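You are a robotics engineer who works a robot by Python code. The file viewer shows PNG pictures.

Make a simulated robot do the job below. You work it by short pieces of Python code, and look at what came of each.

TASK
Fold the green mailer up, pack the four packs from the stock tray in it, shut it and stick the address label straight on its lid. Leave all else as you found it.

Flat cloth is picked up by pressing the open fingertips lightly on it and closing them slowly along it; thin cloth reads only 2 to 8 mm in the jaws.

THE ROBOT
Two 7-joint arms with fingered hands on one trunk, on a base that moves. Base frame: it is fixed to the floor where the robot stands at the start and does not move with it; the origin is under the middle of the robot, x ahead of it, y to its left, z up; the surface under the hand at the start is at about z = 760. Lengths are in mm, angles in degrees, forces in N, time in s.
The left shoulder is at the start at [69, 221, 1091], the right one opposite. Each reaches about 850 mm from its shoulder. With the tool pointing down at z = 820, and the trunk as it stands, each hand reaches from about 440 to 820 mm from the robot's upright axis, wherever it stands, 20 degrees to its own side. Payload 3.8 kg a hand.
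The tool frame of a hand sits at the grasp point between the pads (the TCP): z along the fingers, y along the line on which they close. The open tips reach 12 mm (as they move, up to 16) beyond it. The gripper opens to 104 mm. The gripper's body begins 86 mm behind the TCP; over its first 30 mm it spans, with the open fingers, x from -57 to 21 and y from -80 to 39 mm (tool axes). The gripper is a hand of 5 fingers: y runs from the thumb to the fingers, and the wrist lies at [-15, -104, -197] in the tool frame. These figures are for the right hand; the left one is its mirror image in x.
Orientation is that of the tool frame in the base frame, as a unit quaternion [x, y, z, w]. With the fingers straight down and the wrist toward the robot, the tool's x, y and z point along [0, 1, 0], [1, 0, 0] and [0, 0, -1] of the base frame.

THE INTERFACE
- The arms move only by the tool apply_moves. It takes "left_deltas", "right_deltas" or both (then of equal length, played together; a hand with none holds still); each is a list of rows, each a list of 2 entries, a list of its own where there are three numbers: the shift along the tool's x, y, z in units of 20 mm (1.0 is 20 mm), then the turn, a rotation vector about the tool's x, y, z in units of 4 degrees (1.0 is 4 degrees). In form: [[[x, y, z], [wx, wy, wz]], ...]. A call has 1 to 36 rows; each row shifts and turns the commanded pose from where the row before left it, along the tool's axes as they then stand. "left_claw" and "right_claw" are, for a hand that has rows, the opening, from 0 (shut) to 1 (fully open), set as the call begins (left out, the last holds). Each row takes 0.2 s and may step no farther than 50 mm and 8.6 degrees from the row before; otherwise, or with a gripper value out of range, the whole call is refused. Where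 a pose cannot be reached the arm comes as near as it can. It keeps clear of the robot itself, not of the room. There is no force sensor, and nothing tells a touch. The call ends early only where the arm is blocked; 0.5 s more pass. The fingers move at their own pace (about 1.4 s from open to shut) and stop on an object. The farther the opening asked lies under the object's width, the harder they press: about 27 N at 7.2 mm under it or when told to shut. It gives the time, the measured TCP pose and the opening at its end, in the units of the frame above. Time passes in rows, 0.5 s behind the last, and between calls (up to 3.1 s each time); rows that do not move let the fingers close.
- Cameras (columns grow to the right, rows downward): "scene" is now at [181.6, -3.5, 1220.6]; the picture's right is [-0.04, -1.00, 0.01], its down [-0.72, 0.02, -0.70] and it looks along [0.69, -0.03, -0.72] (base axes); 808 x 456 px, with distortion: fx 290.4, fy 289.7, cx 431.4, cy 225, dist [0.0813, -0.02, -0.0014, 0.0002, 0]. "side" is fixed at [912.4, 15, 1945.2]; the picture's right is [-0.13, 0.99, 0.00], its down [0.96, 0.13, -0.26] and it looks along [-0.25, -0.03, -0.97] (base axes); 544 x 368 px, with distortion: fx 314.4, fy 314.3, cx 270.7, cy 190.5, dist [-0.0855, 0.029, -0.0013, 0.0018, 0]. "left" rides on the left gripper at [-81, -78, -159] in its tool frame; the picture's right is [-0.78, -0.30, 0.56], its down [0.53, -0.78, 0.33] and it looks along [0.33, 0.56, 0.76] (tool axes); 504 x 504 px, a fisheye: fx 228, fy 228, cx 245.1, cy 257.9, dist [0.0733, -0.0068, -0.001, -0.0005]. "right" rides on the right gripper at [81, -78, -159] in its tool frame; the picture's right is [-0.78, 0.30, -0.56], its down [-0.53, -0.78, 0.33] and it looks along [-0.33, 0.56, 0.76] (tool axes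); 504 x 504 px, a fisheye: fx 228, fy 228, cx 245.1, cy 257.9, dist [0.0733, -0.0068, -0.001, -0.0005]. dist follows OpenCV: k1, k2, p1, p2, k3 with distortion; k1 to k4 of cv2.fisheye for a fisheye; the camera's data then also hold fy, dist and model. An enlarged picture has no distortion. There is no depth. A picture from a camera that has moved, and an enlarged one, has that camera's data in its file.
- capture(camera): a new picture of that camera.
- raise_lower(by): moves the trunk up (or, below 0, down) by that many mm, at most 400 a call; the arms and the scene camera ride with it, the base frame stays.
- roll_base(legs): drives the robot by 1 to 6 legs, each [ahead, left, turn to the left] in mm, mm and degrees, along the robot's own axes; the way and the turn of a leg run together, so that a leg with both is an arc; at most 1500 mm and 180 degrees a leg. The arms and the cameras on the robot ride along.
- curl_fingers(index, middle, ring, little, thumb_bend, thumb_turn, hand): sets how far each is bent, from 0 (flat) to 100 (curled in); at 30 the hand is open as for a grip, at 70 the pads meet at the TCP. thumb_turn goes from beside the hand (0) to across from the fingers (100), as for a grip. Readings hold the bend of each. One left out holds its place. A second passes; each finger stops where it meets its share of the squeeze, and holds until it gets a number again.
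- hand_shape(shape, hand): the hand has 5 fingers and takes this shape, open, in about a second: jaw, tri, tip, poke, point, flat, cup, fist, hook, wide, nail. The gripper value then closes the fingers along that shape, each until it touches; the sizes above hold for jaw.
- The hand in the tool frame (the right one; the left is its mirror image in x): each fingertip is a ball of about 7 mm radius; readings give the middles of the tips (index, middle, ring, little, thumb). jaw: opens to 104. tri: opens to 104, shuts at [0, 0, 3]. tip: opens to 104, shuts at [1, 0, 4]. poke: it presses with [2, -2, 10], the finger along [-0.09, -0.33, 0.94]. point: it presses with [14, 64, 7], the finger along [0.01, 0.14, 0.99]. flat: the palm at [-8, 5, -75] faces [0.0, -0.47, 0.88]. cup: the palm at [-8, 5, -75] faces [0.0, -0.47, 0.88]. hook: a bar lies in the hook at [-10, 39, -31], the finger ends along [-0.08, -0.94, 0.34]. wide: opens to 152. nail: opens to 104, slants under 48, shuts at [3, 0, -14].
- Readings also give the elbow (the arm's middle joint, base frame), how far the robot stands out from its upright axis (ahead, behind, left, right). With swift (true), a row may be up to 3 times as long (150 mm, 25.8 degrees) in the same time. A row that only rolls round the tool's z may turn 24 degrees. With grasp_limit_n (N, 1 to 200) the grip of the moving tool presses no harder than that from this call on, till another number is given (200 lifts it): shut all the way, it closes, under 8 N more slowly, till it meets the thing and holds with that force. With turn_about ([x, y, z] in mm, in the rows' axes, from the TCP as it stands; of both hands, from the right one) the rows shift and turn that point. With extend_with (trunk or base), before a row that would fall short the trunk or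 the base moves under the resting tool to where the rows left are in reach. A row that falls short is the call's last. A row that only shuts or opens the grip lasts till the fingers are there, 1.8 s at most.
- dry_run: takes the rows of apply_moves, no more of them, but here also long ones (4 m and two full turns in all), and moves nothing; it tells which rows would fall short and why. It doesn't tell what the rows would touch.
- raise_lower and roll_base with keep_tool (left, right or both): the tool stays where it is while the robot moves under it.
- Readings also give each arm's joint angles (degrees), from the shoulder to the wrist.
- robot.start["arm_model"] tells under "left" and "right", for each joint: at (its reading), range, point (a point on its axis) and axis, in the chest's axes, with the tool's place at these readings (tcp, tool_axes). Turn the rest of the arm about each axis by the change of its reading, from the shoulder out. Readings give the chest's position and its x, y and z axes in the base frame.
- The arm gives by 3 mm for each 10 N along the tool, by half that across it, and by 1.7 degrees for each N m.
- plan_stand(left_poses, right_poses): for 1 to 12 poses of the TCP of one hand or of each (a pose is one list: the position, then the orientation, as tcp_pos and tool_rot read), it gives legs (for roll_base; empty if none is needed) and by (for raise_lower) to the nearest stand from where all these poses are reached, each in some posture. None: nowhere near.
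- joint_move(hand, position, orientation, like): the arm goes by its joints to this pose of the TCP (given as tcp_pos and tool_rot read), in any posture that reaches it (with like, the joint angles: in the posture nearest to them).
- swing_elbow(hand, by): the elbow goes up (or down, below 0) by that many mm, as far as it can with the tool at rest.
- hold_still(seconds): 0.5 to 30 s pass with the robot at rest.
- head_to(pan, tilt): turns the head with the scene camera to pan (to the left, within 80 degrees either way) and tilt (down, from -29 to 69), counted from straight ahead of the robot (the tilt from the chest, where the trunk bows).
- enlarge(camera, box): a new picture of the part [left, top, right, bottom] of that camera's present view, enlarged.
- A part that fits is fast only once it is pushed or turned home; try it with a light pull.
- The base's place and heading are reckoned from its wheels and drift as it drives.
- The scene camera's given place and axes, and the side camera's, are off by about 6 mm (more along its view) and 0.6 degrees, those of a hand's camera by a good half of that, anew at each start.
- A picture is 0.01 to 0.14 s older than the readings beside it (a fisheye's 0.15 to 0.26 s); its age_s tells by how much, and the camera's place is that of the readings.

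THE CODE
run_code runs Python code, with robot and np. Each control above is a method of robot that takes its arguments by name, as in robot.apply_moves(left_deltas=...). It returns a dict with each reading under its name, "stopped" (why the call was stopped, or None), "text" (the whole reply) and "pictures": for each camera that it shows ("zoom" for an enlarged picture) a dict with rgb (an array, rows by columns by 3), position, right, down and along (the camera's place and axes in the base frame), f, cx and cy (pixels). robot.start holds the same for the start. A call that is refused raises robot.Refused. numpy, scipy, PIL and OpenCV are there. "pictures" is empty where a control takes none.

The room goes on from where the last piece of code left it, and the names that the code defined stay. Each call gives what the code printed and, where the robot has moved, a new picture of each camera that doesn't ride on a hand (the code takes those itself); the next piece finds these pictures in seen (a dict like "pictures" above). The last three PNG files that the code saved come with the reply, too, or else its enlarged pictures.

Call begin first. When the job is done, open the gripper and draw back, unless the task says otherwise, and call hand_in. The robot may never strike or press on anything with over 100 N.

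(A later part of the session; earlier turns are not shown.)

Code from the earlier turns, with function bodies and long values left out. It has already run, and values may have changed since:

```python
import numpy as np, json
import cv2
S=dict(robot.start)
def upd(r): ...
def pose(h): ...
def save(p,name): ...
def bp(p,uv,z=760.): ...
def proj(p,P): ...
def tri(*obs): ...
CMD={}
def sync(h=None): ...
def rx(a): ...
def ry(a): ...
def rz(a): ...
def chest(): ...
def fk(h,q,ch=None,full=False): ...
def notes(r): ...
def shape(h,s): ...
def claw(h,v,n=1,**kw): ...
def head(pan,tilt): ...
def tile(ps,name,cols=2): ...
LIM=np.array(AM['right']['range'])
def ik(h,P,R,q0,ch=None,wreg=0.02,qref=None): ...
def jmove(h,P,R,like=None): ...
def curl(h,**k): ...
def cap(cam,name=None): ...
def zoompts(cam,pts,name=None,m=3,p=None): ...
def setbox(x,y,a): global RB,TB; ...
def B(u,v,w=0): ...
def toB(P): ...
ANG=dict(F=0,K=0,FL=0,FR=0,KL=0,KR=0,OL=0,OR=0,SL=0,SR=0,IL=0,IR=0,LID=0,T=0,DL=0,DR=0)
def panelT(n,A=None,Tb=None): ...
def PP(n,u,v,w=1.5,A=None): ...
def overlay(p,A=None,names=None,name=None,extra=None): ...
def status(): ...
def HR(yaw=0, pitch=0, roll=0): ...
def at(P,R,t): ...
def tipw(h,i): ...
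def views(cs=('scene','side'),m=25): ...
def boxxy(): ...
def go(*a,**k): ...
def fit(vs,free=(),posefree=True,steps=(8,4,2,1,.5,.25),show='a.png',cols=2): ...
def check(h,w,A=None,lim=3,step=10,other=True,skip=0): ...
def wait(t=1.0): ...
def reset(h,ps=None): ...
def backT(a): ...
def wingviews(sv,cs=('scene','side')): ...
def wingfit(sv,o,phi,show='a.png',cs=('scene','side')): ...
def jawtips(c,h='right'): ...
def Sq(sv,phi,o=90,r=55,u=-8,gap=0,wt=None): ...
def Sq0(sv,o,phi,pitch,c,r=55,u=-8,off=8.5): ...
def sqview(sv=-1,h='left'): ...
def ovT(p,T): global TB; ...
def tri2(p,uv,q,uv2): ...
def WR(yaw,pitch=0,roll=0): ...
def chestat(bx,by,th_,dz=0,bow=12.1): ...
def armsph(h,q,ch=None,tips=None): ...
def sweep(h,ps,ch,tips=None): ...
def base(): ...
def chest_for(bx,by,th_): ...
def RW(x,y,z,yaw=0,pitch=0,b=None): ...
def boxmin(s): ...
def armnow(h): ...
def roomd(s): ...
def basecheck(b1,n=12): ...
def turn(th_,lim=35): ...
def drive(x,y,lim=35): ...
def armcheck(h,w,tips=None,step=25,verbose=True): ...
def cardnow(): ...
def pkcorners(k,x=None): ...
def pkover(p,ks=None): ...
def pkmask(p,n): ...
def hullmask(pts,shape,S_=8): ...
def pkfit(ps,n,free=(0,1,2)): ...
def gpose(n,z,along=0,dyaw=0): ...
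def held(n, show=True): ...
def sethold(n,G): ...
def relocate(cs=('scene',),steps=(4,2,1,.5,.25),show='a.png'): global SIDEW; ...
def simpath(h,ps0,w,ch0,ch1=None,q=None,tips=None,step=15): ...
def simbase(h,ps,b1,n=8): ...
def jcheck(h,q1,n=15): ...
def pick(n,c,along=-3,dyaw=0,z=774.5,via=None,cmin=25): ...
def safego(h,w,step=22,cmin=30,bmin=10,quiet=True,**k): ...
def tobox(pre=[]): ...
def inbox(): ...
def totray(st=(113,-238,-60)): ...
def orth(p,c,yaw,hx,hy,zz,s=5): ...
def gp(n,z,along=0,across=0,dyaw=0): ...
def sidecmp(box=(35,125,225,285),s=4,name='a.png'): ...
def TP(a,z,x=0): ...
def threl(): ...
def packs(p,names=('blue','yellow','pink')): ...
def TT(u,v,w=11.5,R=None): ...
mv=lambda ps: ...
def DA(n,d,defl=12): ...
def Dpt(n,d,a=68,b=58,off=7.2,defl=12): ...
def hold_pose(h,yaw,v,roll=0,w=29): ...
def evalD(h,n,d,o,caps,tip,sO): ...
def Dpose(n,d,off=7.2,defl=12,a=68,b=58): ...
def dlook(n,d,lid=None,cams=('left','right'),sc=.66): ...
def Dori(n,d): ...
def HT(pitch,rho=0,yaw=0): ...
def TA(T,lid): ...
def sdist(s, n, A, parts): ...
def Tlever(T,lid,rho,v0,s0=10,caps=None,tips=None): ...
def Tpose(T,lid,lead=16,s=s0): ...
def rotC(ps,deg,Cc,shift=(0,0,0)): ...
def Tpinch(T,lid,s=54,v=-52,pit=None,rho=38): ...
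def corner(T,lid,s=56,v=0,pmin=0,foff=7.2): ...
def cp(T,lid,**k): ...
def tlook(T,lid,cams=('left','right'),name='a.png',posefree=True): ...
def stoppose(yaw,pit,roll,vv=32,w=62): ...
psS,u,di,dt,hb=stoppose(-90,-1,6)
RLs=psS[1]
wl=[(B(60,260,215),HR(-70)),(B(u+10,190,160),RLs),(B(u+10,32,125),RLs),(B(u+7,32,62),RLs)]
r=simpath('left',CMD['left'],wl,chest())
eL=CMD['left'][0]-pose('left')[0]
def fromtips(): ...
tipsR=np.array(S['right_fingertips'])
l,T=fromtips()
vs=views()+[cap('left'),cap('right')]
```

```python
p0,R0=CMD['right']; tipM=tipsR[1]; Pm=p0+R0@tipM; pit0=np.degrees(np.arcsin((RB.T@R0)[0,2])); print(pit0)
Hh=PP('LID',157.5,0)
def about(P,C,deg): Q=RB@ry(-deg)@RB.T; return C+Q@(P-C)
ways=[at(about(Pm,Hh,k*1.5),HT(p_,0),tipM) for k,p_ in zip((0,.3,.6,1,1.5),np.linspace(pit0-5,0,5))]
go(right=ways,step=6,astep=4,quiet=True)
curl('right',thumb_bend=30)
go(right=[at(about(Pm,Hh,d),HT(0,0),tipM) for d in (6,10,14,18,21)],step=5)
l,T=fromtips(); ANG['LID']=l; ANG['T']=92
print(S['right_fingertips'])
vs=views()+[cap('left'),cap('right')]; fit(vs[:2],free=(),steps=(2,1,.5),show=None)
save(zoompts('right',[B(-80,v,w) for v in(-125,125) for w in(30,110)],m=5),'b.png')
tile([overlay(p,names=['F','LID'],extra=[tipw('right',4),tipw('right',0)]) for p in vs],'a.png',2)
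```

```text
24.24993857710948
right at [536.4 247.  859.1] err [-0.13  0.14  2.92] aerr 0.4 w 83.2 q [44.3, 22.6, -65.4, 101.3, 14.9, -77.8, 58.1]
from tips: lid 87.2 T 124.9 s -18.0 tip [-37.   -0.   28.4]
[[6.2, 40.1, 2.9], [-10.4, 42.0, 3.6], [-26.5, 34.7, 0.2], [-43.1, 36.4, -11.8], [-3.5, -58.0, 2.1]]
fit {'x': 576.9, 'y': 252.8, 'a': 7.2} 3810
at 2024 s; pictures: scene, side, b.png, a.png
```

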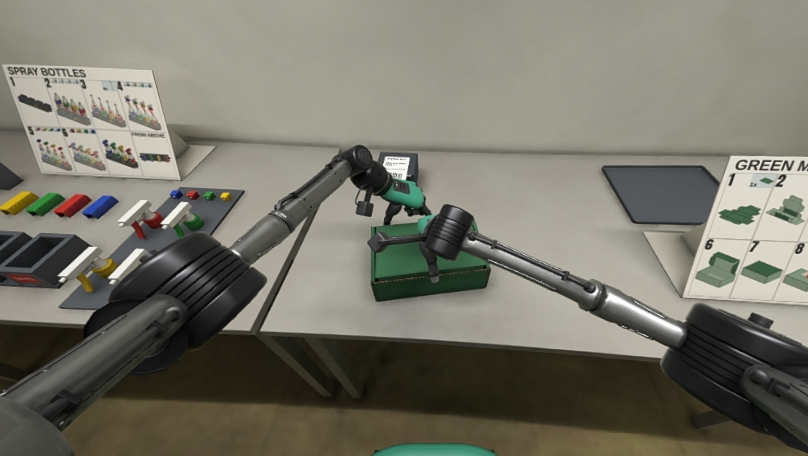

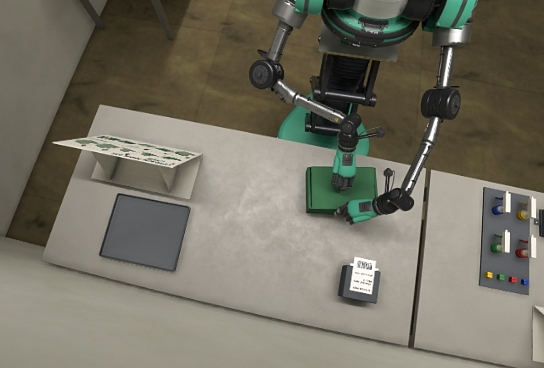

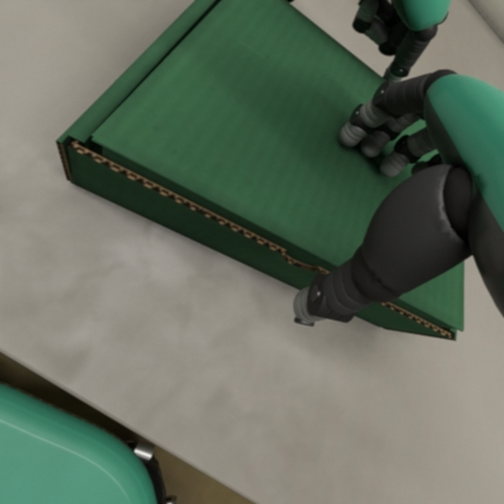

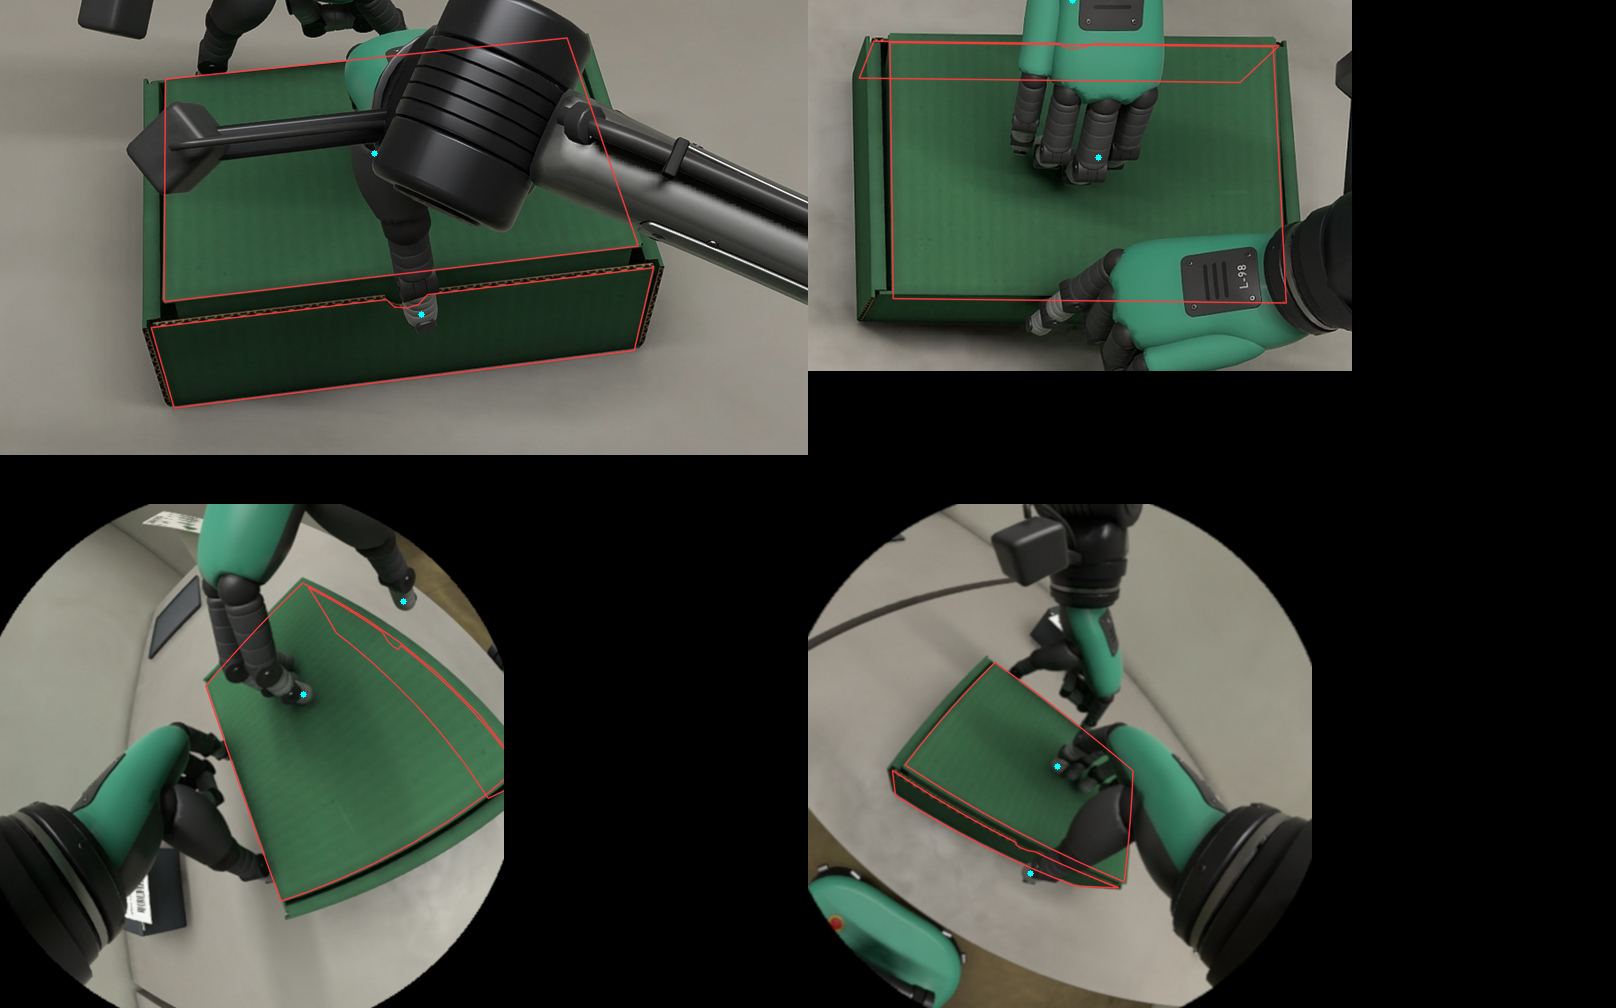

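```python
p,R=CMD['right']
for k in range(1,7):
    go(right=(p-np.array([0,0,2.*k]),R),step=2,quiet=True)
    tw=toB(tipw('right',1)); l,T=fromtips(); lag=pose('right')[0][2]-CMD['right'][0][2]; print(k,np.round(tw,1),round(lag,1),S['right_fingertips'][1])
    if lag>6.5: break
ANG['LID']=l; ANG['T']=90
vs=views()+[cap('left'),cap('right')]; fit(vs[:2],free=(),steps=(2,1,.5),show=None)
save(zoompts('right',[B(-80,v,w) for v in(-125,125) for w in(30,110)],m=5),'b.png')
tile([overlay(p,names=['F','LID'],extra=[tipw('right',4),tipw('right',0)]) for p in vs],'a.png',2)
```

```text
from tips: lid 88.9 T 124.9 s -19.2 tip [-35.5  -0.   24.9]
1 [ -0.2 -11.4  92.3] 2.0 [-10.2, 41.5, 3.1]
from tips: lid 90.0 T 124.9 s -20.6 tip [-34.4  -0.   22.7]
2 [  0.7 -11.5  90.6] 2.7 [-11.2, 41.9, 3.5]
from tips: lid 90.4 T 124.9 s -21.1 tip [-34.   -0.   21.9]
3 [  0.8 -12.4  90.1] 4.2 [-11.2, 41.9, 3.5]
from tips: lid 92.9 T 124.9 s -25.2 tip [-31.4  -0.   16.9]
4 [ -0.2 -12.3  86.5] 2.7 [-11.2, 41.9, 3.5]
from tips: lid 93.9 T 124.9 s -25.8 tip [-30.2   0.   14.9]
5 [  1.2 -11.   85.2] 3.4 [-11.2, 41.9, 3.5]
from tips: lid 93.9 T 124.9 s -25.3 tip [-30.2   0.   14.9]
6 [  1.5 -10.9  85.2] 5.2 [-11.2, 41.9, 3.5]
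fit {'x': 576.9, 'y': 252.8, 'a': 7.5} 2720
at 2031 s; pictures: scene, side, b.png, a.png
```

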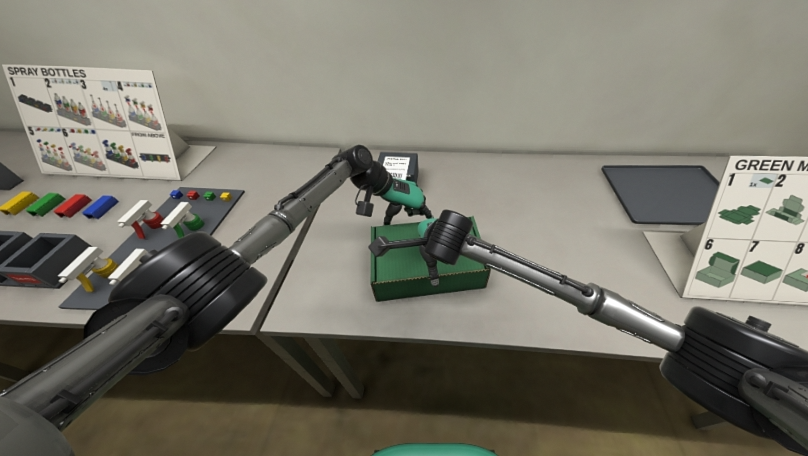

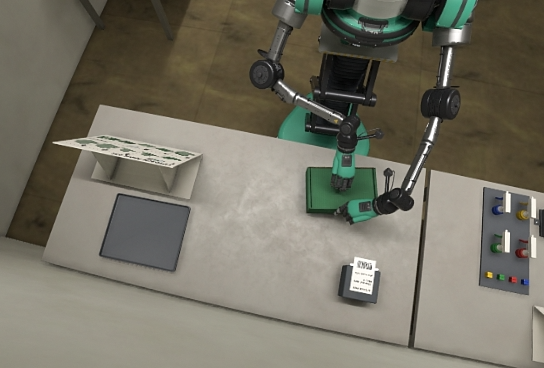

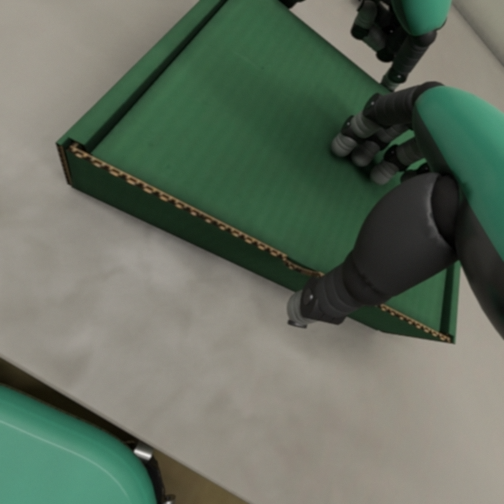

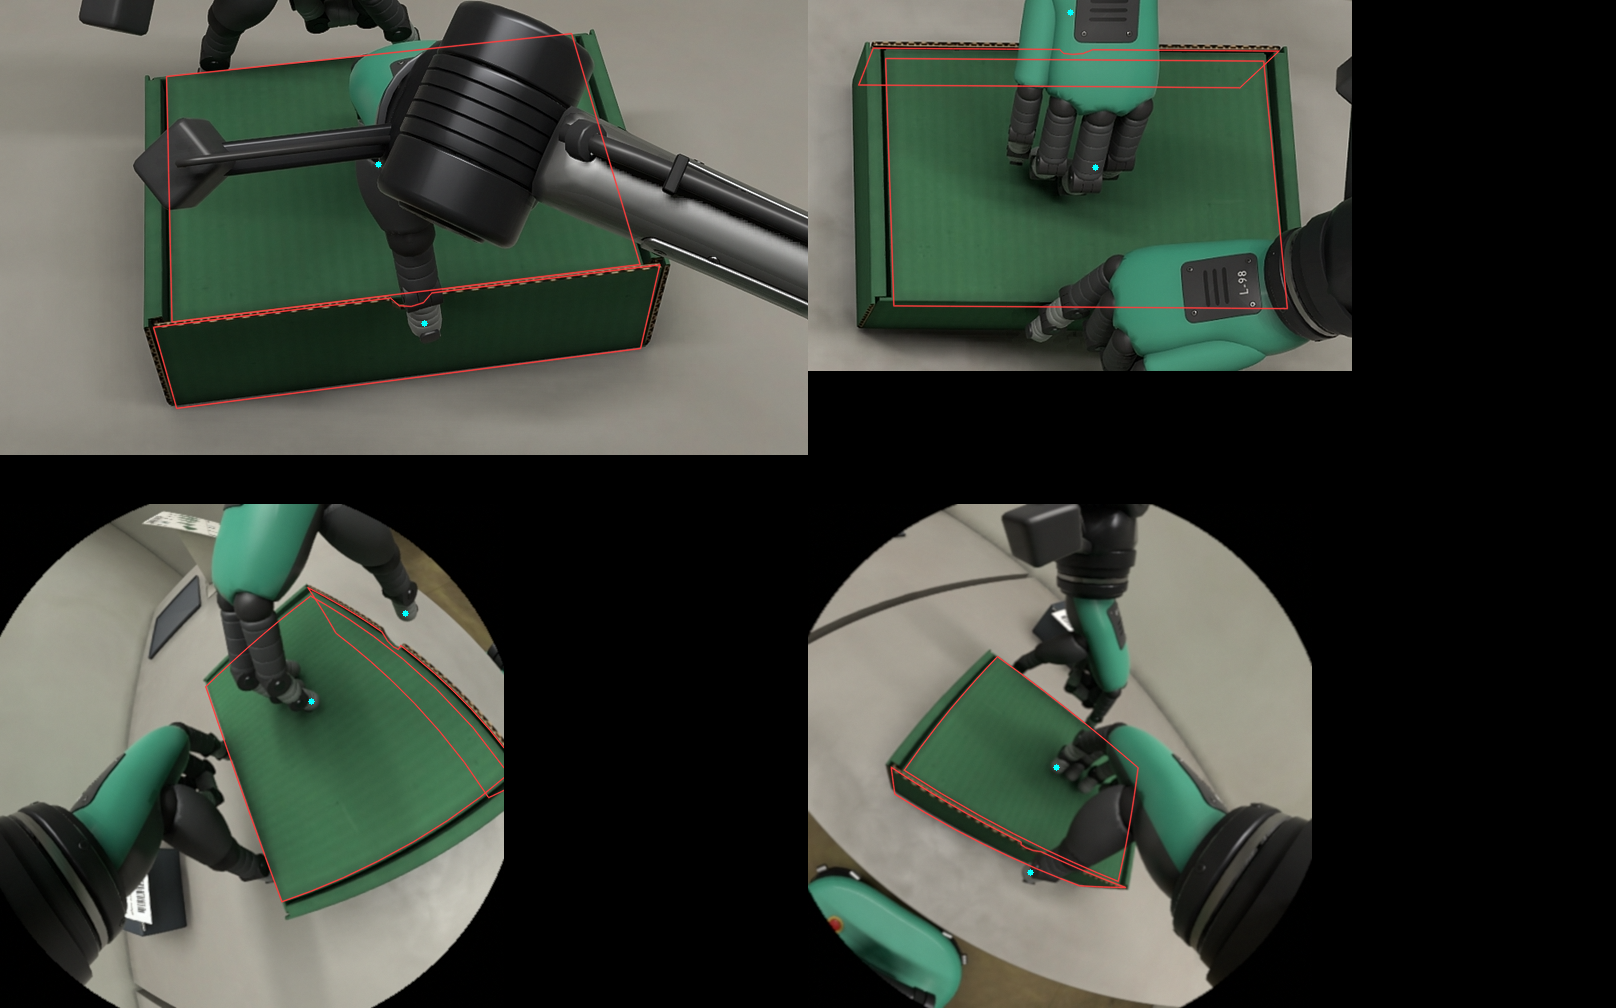

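```python
p,R=CMD['left']
wl=[(p+RB@np.array([8,0,0]),R),(p+RB@np.array([10,10,70]),R),(B(100,200,170),R),(B(20,290,170),HR(-60))]
check('left',wl,lim=6); r=simpath('left',CMD['left'],wl,chest()); print(r); assert r[1]<1 and r[3]>8
go(left=wl[0],step=4,quiet=True); go(left=wl[1:],step=20,quiet=True)
wait(30); wait(30)
print(toB(tipw('right',1)))
p,R=CMD['right']
go(right=(p+np.array([0,0,14]),R),step=2,quiet=True); go(right=(p+np.array([0,0,50]),R),step=10,quiet=True)
safego('right',[(B(-40,-120,170),HR(15)),(B(-30,-230,160),HR(40))])
vs=views()+[cap('left'),cap('right')]; fit(vs[:2],free=(),steps=(2,1,.5),show=None)
save(zoompts('scene',[B(u,v,w) for u in (-80,80) for v in(-125,125) for w in(0,90)],m=5),'b.png')
tile([overlay(p,names=['F','LID']) for p in vs],'a.png',2)
```

```text
check left hands 56.7 room 99.6 ikerr 0.0
(array([ 32.25,  59.69, -27.39,  93.72,  86.26, -66.26, -38.76]), 0.0, 566.0, 30)
[  0.64 -11.98  86.23]
[ 47.  56. -49.  97.  78. -58. -20.] (0.0, 257.9, 32) {'card': 257.9, 'box': 51, 'disp': 237.0, 'nb': 463.8, 'table': 130.1}
fit {'x': 577.4, 'y': 252.3, 'a': 7.2} 5582
at 2106 s; pictures: scene, side, b.png, a.png
```

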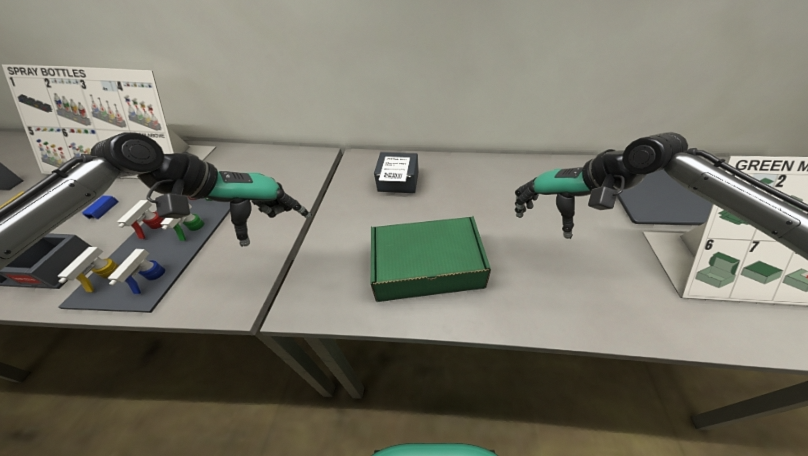

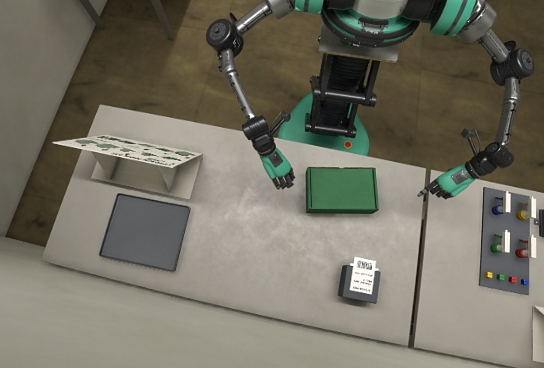

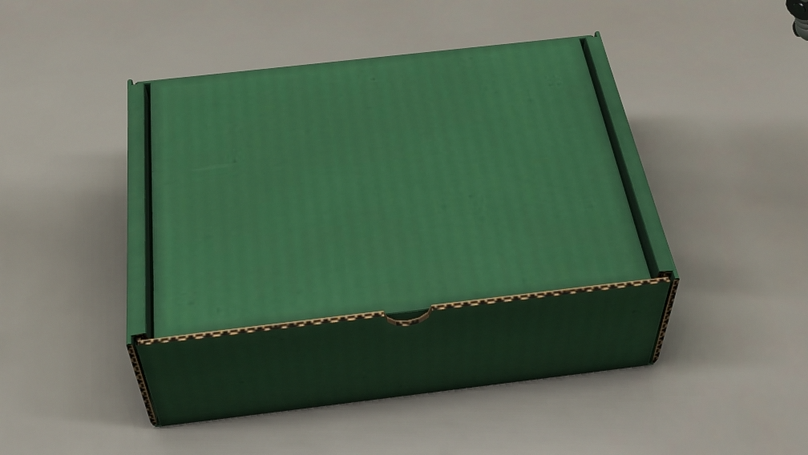

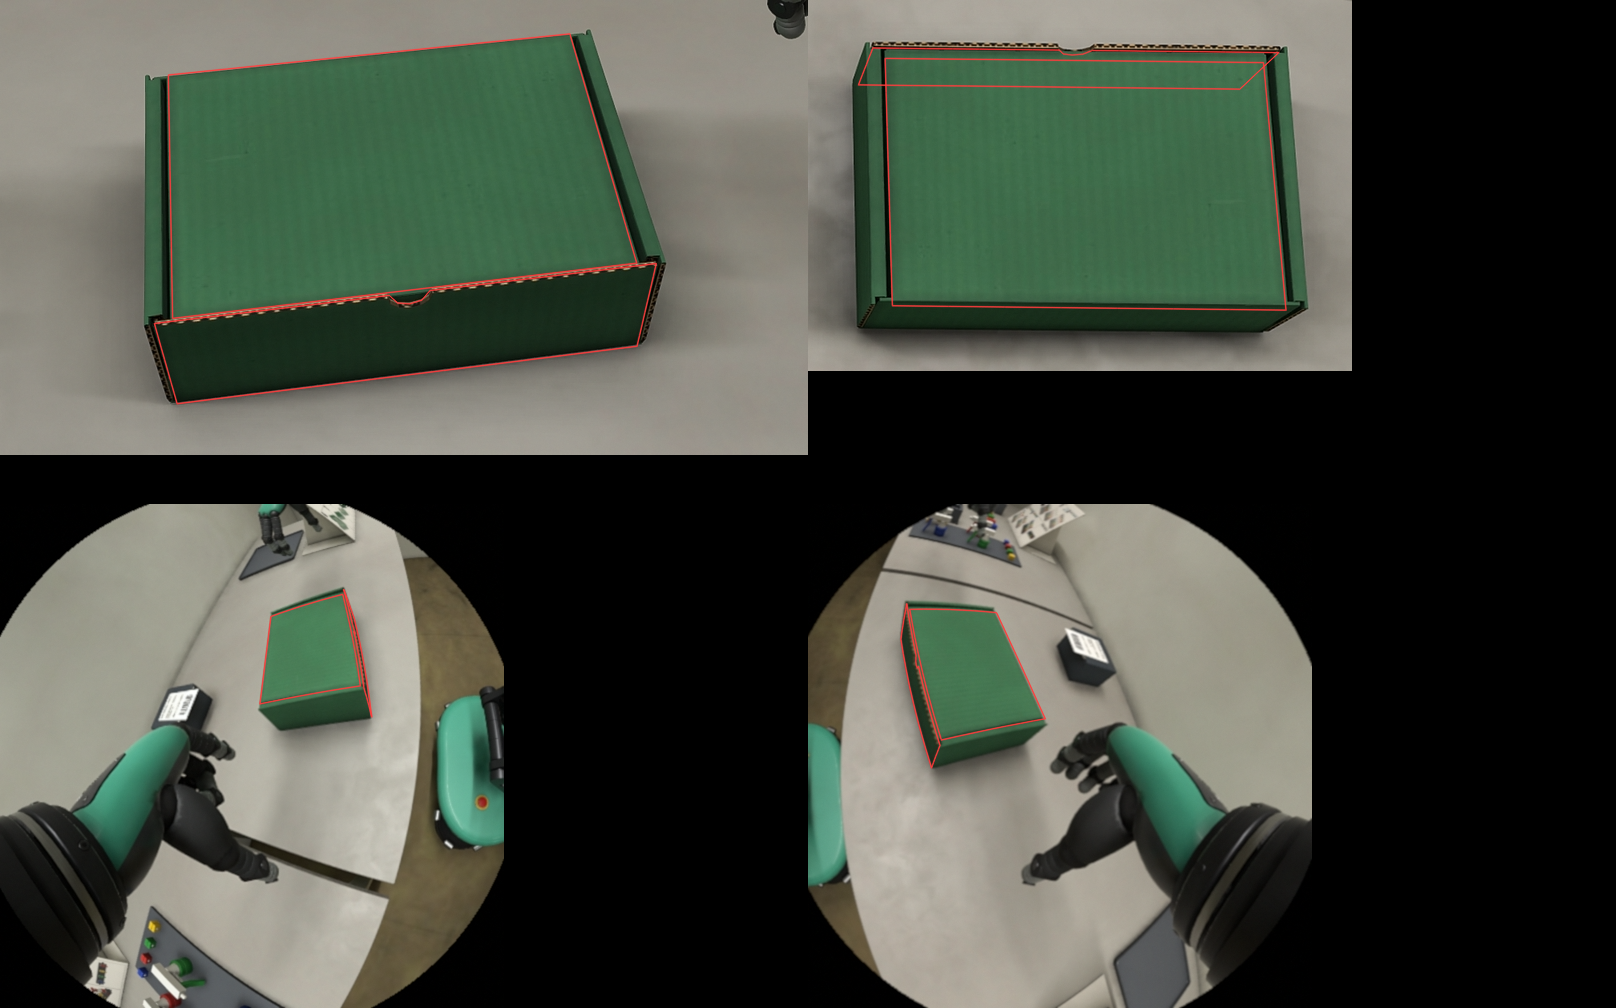

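```python
dp=[np.array([x,y,z]) for x in(805,975) for y in(260,410) for z in(760,845)]
ps_=[zoompts(c,dp,m=2) for c in('scene','side','left','right')]
tile(ps_,'a.png',2)
```

```text
at 2108 s; pictures: a.png
```

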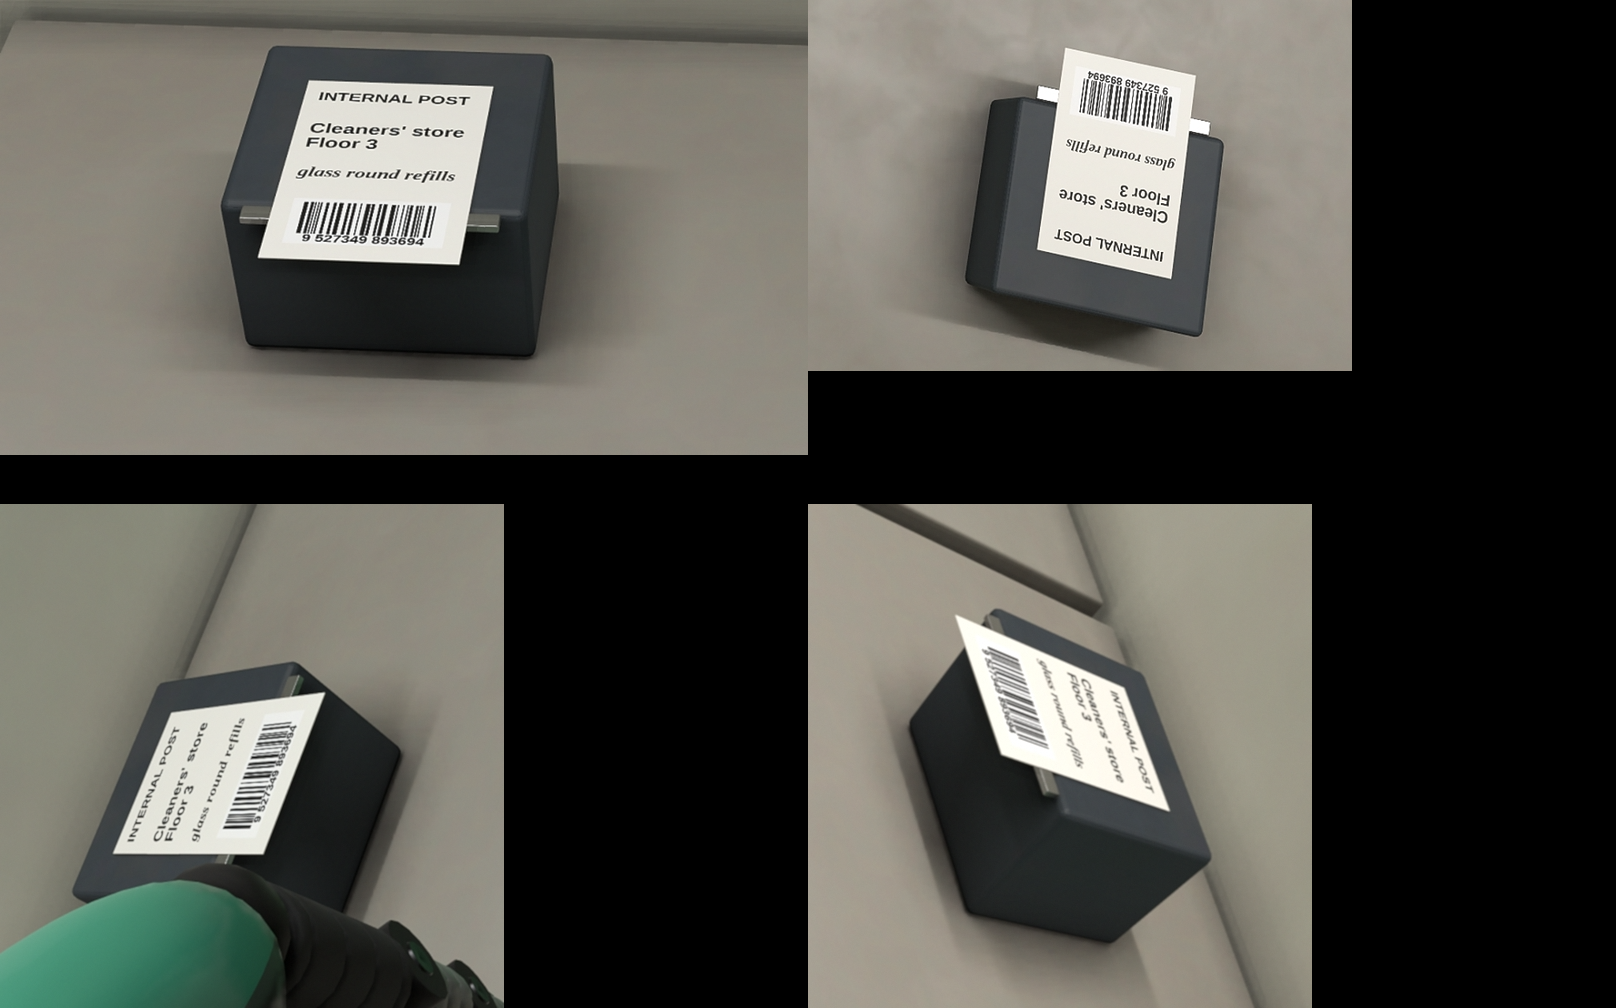

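```python
sc,sd,lf,rt=ps_
obs={'NL':[(258,258),(387,75),(264,350),(147,111)],'NR':[(460,265),(257,48),(325,188),(193,251)],'FR':[(493,86),(229,249),(171,208),(361,307)],'FL':[(309,80),(364,278),(113,349),(317,183)]}
LC={}
for k,o in obs.items():
    X,r=tri(*zip(ps_,o)); LC[k]=X; print(k,np.round(X,1),r)
print('w',np.linalg.norm(LC['NL']-LC['NR']),np.linalg.norm(LC['FL']-LC['FR']),'l',np.linalg.norm(LC['NL']-LC['FL']),np.linalg.norm(LC['NR']-LC['FR']))
d=(LC['FL']+LC['FR']-LC['NL']-LC['NR']); print('yaw',np.degrees(np.arctan2(d[1],d[0])))
print('bar L',tri((sc,(240,218)),(sd,(402,122))),'bar R',tri((sc,(499,226)),(sd,(231,86)),(lf,(303,176)),(rt,(236,290))))
print('box bottom',bp(sc,(247,347)),bp(sc,(535,356)))
print(base(),chest())
```

```text
NL [823.5 390.8 837.9] [0.2, 0.4, 0.1, 0.6]
NR [818.4 314.9 837.8] [0.4, 0.4, 0.4, 0.8]
FR [931.6 307.  838.6] [0.1, 0.5, 0.5, 0.9]
FL [936.9 382.8 839. ] [0.4, 0.3, 0.1, 0.4]
w 76.03466940004446 75.92367904763299 l 113.745665459739 113.49567240469787
yaw -4.017167428199804
bar L (array([848.92, 400.57, 836.95]), [0.1, 0.1]) bar R (array([842.14, 301.98, 835.32]), [1.8, 0.2, 0.7, 1.1])
box bottom [862.29 410.36 760.  ] [854.99 291.2  760.  ]
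[ 58.4 243.   -0.7] (array([  46.1,  242.4, 1234.8]), array([[ 1.  ,  0.01,  0.06],
       [-0.01,  1.  , -0.  ],
       [-0.06,  0.  ,  1.  ]]))
at 2108 s; pictures: none, as the robot has not moved
```

```python
LY=-4.0; LN=(LC['NL']+LC['NR'])/2; LN[2]=838.2
def RU(yaw,down=0,roll=0):
    # palm up: tool z ahead (tilted down by 'down'), tool y down
    return rz(yaw)@ry(down)@rx(roll)@np.array([[0,0,1],[-1,0,0],[0,-1,0.]])
print(RU(0), np.linalg.det(RU(0)), RU(0,10)[:,2])
gp=(LN+rz(LY)@np.array([8.5,0,0]),RU(LY))
pl=(B(-44,0,104),RU(boxxy()[2],13))
rng=np.random.default_rng(0)
for h in('left','right'):
    for nm,ps in(('grip',gp),('place',pl)):
        sols=[]
        for k in range(14):
            q0=np.array([rng.uniform(10,70),rng.uniform(10,70),rng.uniform(-70,0),rng.uniform(50,120),rng.uniform(-160,160),rng.choice([-40,40]),rng.uniform(-160,160)])
            q,e1,e2=ik(h,ps[0],ps[1],q0,wreg=.03)
            if e1<1 and e2<1: sols.append((round(min((q-LIM[:,0]).min(),(LIM[:,1]-q).min())),list(np.round(q).astype(int)),roomd(armsph(h,q))['table']))
        sols.sort(reverse=True); print(h,nm)
        for s in sols[:5]: print('    ',s[0],[int(x) for x in s[1]],s[2])
print(S['left_joint angles'],S['right_joint angles'])
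```

```text
[[ 0.  0.  1.]
 [-1.  0.  0.]
 [ 0. -1.  0.]] 1.0 [ 0.98  0.   -0.17]
left grip
left place
     28 [57, 20, -92, 102, 13, -87, -84] 40.8
     28 [55, 20, -90, 102, 12, -87, -86] 40.7
     26 [45, 19, -79, 102, 4, -89, -95] 40.8
     12 [9, -1, -43, 102, 152, 81, 50] 40.8
     11 [10, -1, -44, 102, 153, 81, 50] 40.7
right grip
right place
     37 [47, 25, -82, 106, 8, -78, -105] 50.5
     37 [24, 17, -59, 106, -6, -78, -125] 50.5
     29 [10, 6, -45, 106, -15, -75, -141] 50.5
     7 [1, -5, -35, 106, 157, 71, 26] 50.5
     1 [64, 25, -99, 106, -163, 75, 89] 50.6
[33.8, 61.7, -30.1, 94.3, 88.2, -65.1, -38.5] [47.8, 55.8, -49.3, 96.4, 78.5, -57.9, -20.4]
at 2108 s; pictures: none, as the robot has not moved
```

```python
chLow=(np.array([73.8,241.5,1133.7]),rz(-0.6)@ry(9.3))
print(chLow[1])
for h in('left','right'):
    for nm,ps in(('grip',gp),('place',pl)):
        sols=[]
        for k in range(14):
            q0=np.array([rng.uniform(10,70),rng.uniform(10,70),rng.uniform(-70,0),rng.uniform(50,120),rng.uniform(-160,160),rng.choice([-40,40]),rng.uniform(-160,160)])
            q,e1,e2=ik(h,ps[0],ps[1],q0,ch=chLow,wreg=.03)
            if e1<1 and e2<1: sols.append((round(min((q-LIM[:,0]).min(),(LIM[:,1]-q).min())),list(np.round(q).astype(int)),roomd(armsph(h,q,chLow)),np.round(fk(h,q,chLow,full=True)[2][3])))
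        sols.sort(key=lambda s:-s[0]); print(h,nm)
        for s in sols[:4]: print('    ',s[0],[int(x) for x in s[1]],s[2],s[3])
print(np.round(fk('left',np.array(S['left_joint angles']),full=True)[2]), pose('left'))
```

```text
[[ 0.99  0.01  0.16]
 [-0.01  1.   -0.  ]
 [-0.16  0.    0.99]]
left grip
     45 [73, 22, -79, 63, 23, -43, -120] {'card': 631.1, 'box': 31, 'disp': 7.1, 'nb': 180.3, 'table': 13.0} [ 372.  542. 1009.]
     44 [69, 21, -72, 63, 20, -44, -124] {'card': 631.1, 'box': 31, 'disp': 7.1, 'nb': 177.5, 'table': 13.0} [366. 538. 995.]
     43 [67, 20, -66, 63, 18, -45, -127] {'card': 631.1, 'box': 31, 'disp': 7.1, 'nb': 177.4, 'table': 13.0} [361. 534. 984.]
     43 [67, 20, -67, 63, 19, -45, -127] {'card': 631.0, 'box': 31, 'disp': 7.1, 'nb': 177.2, 'table': 13.0} [362. 535. 986.]
left place
     24 [95, 19, -107, 117, 40, -91, -67] {'card': 499.3, 'box': -9, 'disp': 273.7, 'nb': 242.4, 'table': 40.8} [ 400.  527. 1096.]
     18 [86, 21, -99, 117, -146, 95, 107] {'card': 499.3, 'box': -9, 'disp': 273.7, 'nb': 211.2, 'table': 40.8} [ 391.  536. 1058.]
     16 [77, 22, -91, 117, 27, -99, -80] {'card': 499.3, 'box': -9, 'disp': 273.8, 'nb': 185.9, 'table': 40.7} [ 376.  540. 1018.]
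     13 [25, 3, -50, 117, -21, -102, -129] {'card': 499.3, 'box': -9, 'disp': 273.8, 'nb': 295.1, 'table': 40.8} [211. 451. 850.]
right grip
right place
     22 [64, 26, -81, 122, 20, -92, -102] {'card': 262.5, 'box': -9, 'disp': 272.3, 'nb': 450.7, 'table': 50.5} [338. -86. 974.]
     20 [53, 24, -72, 122, 13, -95, -111] {'card': 271.6, 'box': -9, 'disp': 272.2, 'nb': 450.8, 'table': 50.5} [309. -75. 933.]
     19 [42, 19, -62, 122, 4, -96, -121] {'card': 293.7, 'box': -9, 'disp': 272.3, 'nb': 450.7, 'table': 50.5} [273. -54. 894.]
     19 [45, 21, -66, 122, 7, -96, -118] {'card': 284.6, 'box': -9, 'disp': 272.2, 'nb': 450.8, 'table': 50.5} [286. -62. 907.]
[[  87.  394. 1233.]
 [  87.  463. 1233.]
 [ 109.  540. 1197.]
 [ 188.  712. 1115.]
 [ 297.  705. 1112.]
 [ 508.  636. 1131.]
 [ 528.  609. 1087.]] (array([558.4, 543. , 933.4]), array([[ 0.79,  0.61, -0.  ],
       [ 0.61, -0.79,  0.  ],
       [-0.  , -0.  , -1.  ]]))
at 2108 s; pictures: none, as the robot has not moved
```

```python
safego('left',(B(20,270,290),HR(-55))); safego('right',(B(-20,-230,270),HR(40)))
r=upd(robot.raise_lower(by=-100)); print(r['stopped'],notes(r)); sync(); head(0,36)
shape('left','tri'); claw('left',0.25,3); wait(2); tipsL=np.array(S['left_fingertips']); print(tipsL)
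up0=(gp[0]+np.array([-70,15,150]),RU(LY))
q1,e1,e2=ik('left',up0[0],up0[1],[70,21,-72,63,20,-44,-124],wreg=.05); print(np.round(q1),e1,e2,jcheck('left',q1),S['left_joint angles'],pose('left')[0])
q0=np.array(S['left_joint angles'])
print([np.round(fk('left',q0+(q1-q0)*t)[0]) for t in np.linspace(0,1,6)])
```

```text
[ 46.  62. -28. 101.  87. -76. -22.] (0.0, 795.6, 39) {'card': 795.6, 'box': 149, 'disp': 260.9, 'nb': 168.0, 'table': 185.5}
[ 58.  55. -45.  98.  82. -71. -16.] (0.0, 261.7, 44) {'card': 263.8, 'box': 114, 'disp': 324.4, 'nb': 683.8, 'table': 171.6}
None []
[[ -8.1  20.8   3.5]
 [  9.3  19.7   4.2]
 [ 25.2  -7.1 -54.4]
 [ 35.6  -8.6 -61. ]
 [  0.7 -21.6   3.3]]
[  76.   37.  -66.   97.   31.  -67. -125.] 0.0345621600756647 0.002539960383230008 {'card': 639.6, 'box': 85, 'disp': 118.6, 'nb': 133.1, 'table': 141.1} [42.1, 61.9, -15.7, 107.6, 85.0, -80.4, -20.0] [563.3 522.6 953.4]
[array([562., 521., 953.]), array([606., 514., 930.]), array([652., 497., 923.]), array([696., 467., 932.]), array([734., 424., 956.]), array([759., 367., 988.])]
at 2122 s; pictures: scene, side
```

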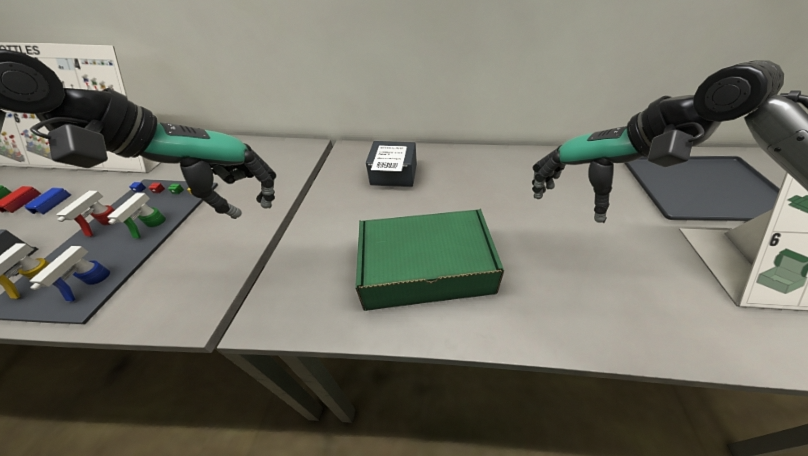

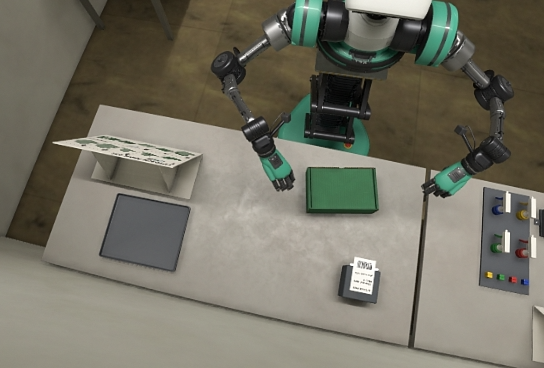

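```python
jmove('left',up0[0],up0[1],q1)
def Lp(d,dz=0,dy=0): return (LN+rz(LY)@np.array([d,dy,dz],float),RU(LY))
ANG['LID']=92.5
wl=[Lp(-28,60),Lp(-24,0),Lp(8.5,0)]
check('left',wl,lim=30); armcheck('left',wl[:2]); print(simpath('left',CMD['left'],wl,chest()))
tile([cap('left'),cap('right')],'a.png')
```

```text
left at [760.  366.1 988.7] err [ 0.6  -1.16  0.5 ] aerr 0.3 w 26.7 q [75.6, 36.8, -65.5, 96.7, 30.2, -67.4, -125.2]
   15 / 21 K:wrist 27, LID:wrist 27
   16 / 21 K:wrist 19, K:palm 30, LID:wrist 19, LID:palm 30, DL:wrist 26, SL:wrist 28, IL:wrist 28
   17 / 21 K:wrist 20, LID:wrist 20, DL:wrist 28
   18 / 21 K:wrist 23, LID:wrist 23
   19 / 21 K:wrist 26, LID:wrist 26
check left hands 244.7 room -0.7 ikerr 0.0
armcheck {'card': 631.0, 'box': 19, 'disp': 6.1, 'nb': 149.2, 'table': 31.5} ik 0.0 [  66.   27.  -71.   75.   17.  -49. -120.]
(array([  69.53,   21.34,  -71.63,   63.72,   20.53,  -44.65, -123.94]), 0.0, 631.0, 44)
at 2125 s; pictures: scene, side, a.png
```

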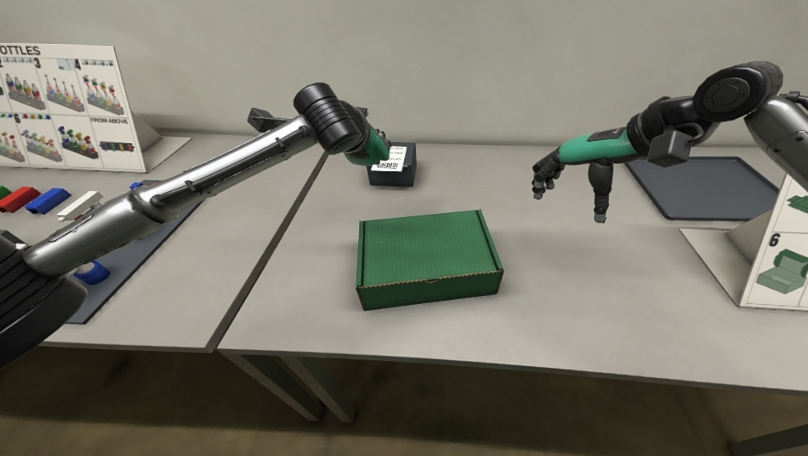

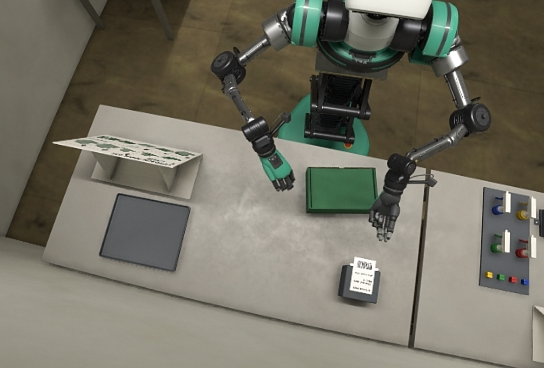

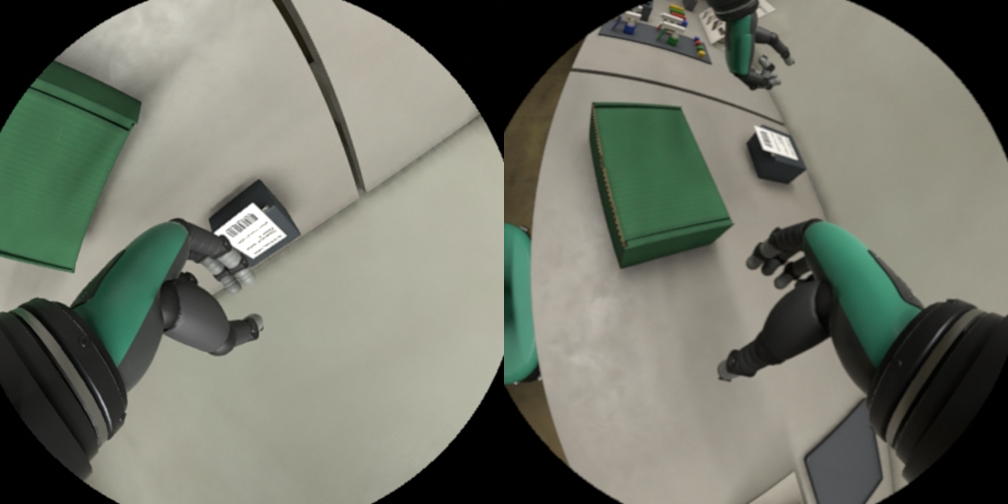

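```python
go(left=Lp(-28,60),step=18,quiet=True); go(left=Lp(-24,0),step=8)
eL=CMD['left'][0]-pose('left')[0]; print(eL)
def lviews(cs=('left','right','side','scene'),m=10):
    p,R=pose('left'); pts=[p+R@np.array(t) for t in ([0,45,-40],[0,-35,-40],[45,0,0],[-45,0,0],[45,0,60],[-45,0,60])]
    return [zoompts(c,pts,m=m) for c in cs]
def mark(p,pts,col=(255,0,0)):
    im=np.ascontiguousarray(p['rgb'] if isinstance(p,dict) else p).copy()
    for u,v in proj(p,np.array(pts)): cv2.circle(im,(int(round(u)),int(round(v))),3,col,-1)
    return im
vs=lviews(); tile([mark(p,list(LC.values())+[tipw('left',i) for i in(0,1,4)]) for p in vs],'a.png',2)
save(zoompts('right',[B(80,120,0),B(0,120,200),LC['FR'],LC['NR']-np.array([0,0,78])],m=5),'b.png')
```

```text
left at [797.  353.7 838.1] err [ 0.02 -0.83 -0.1 ] aerr 0.3 w 26.7 q [66.4, 26.7, -71.3, 75.1, 17.2, -49.1, -120.0]
[-0.02  0.83  0.1 ]
at 2128 s; pictures: scene, side, a.png, b.png
```

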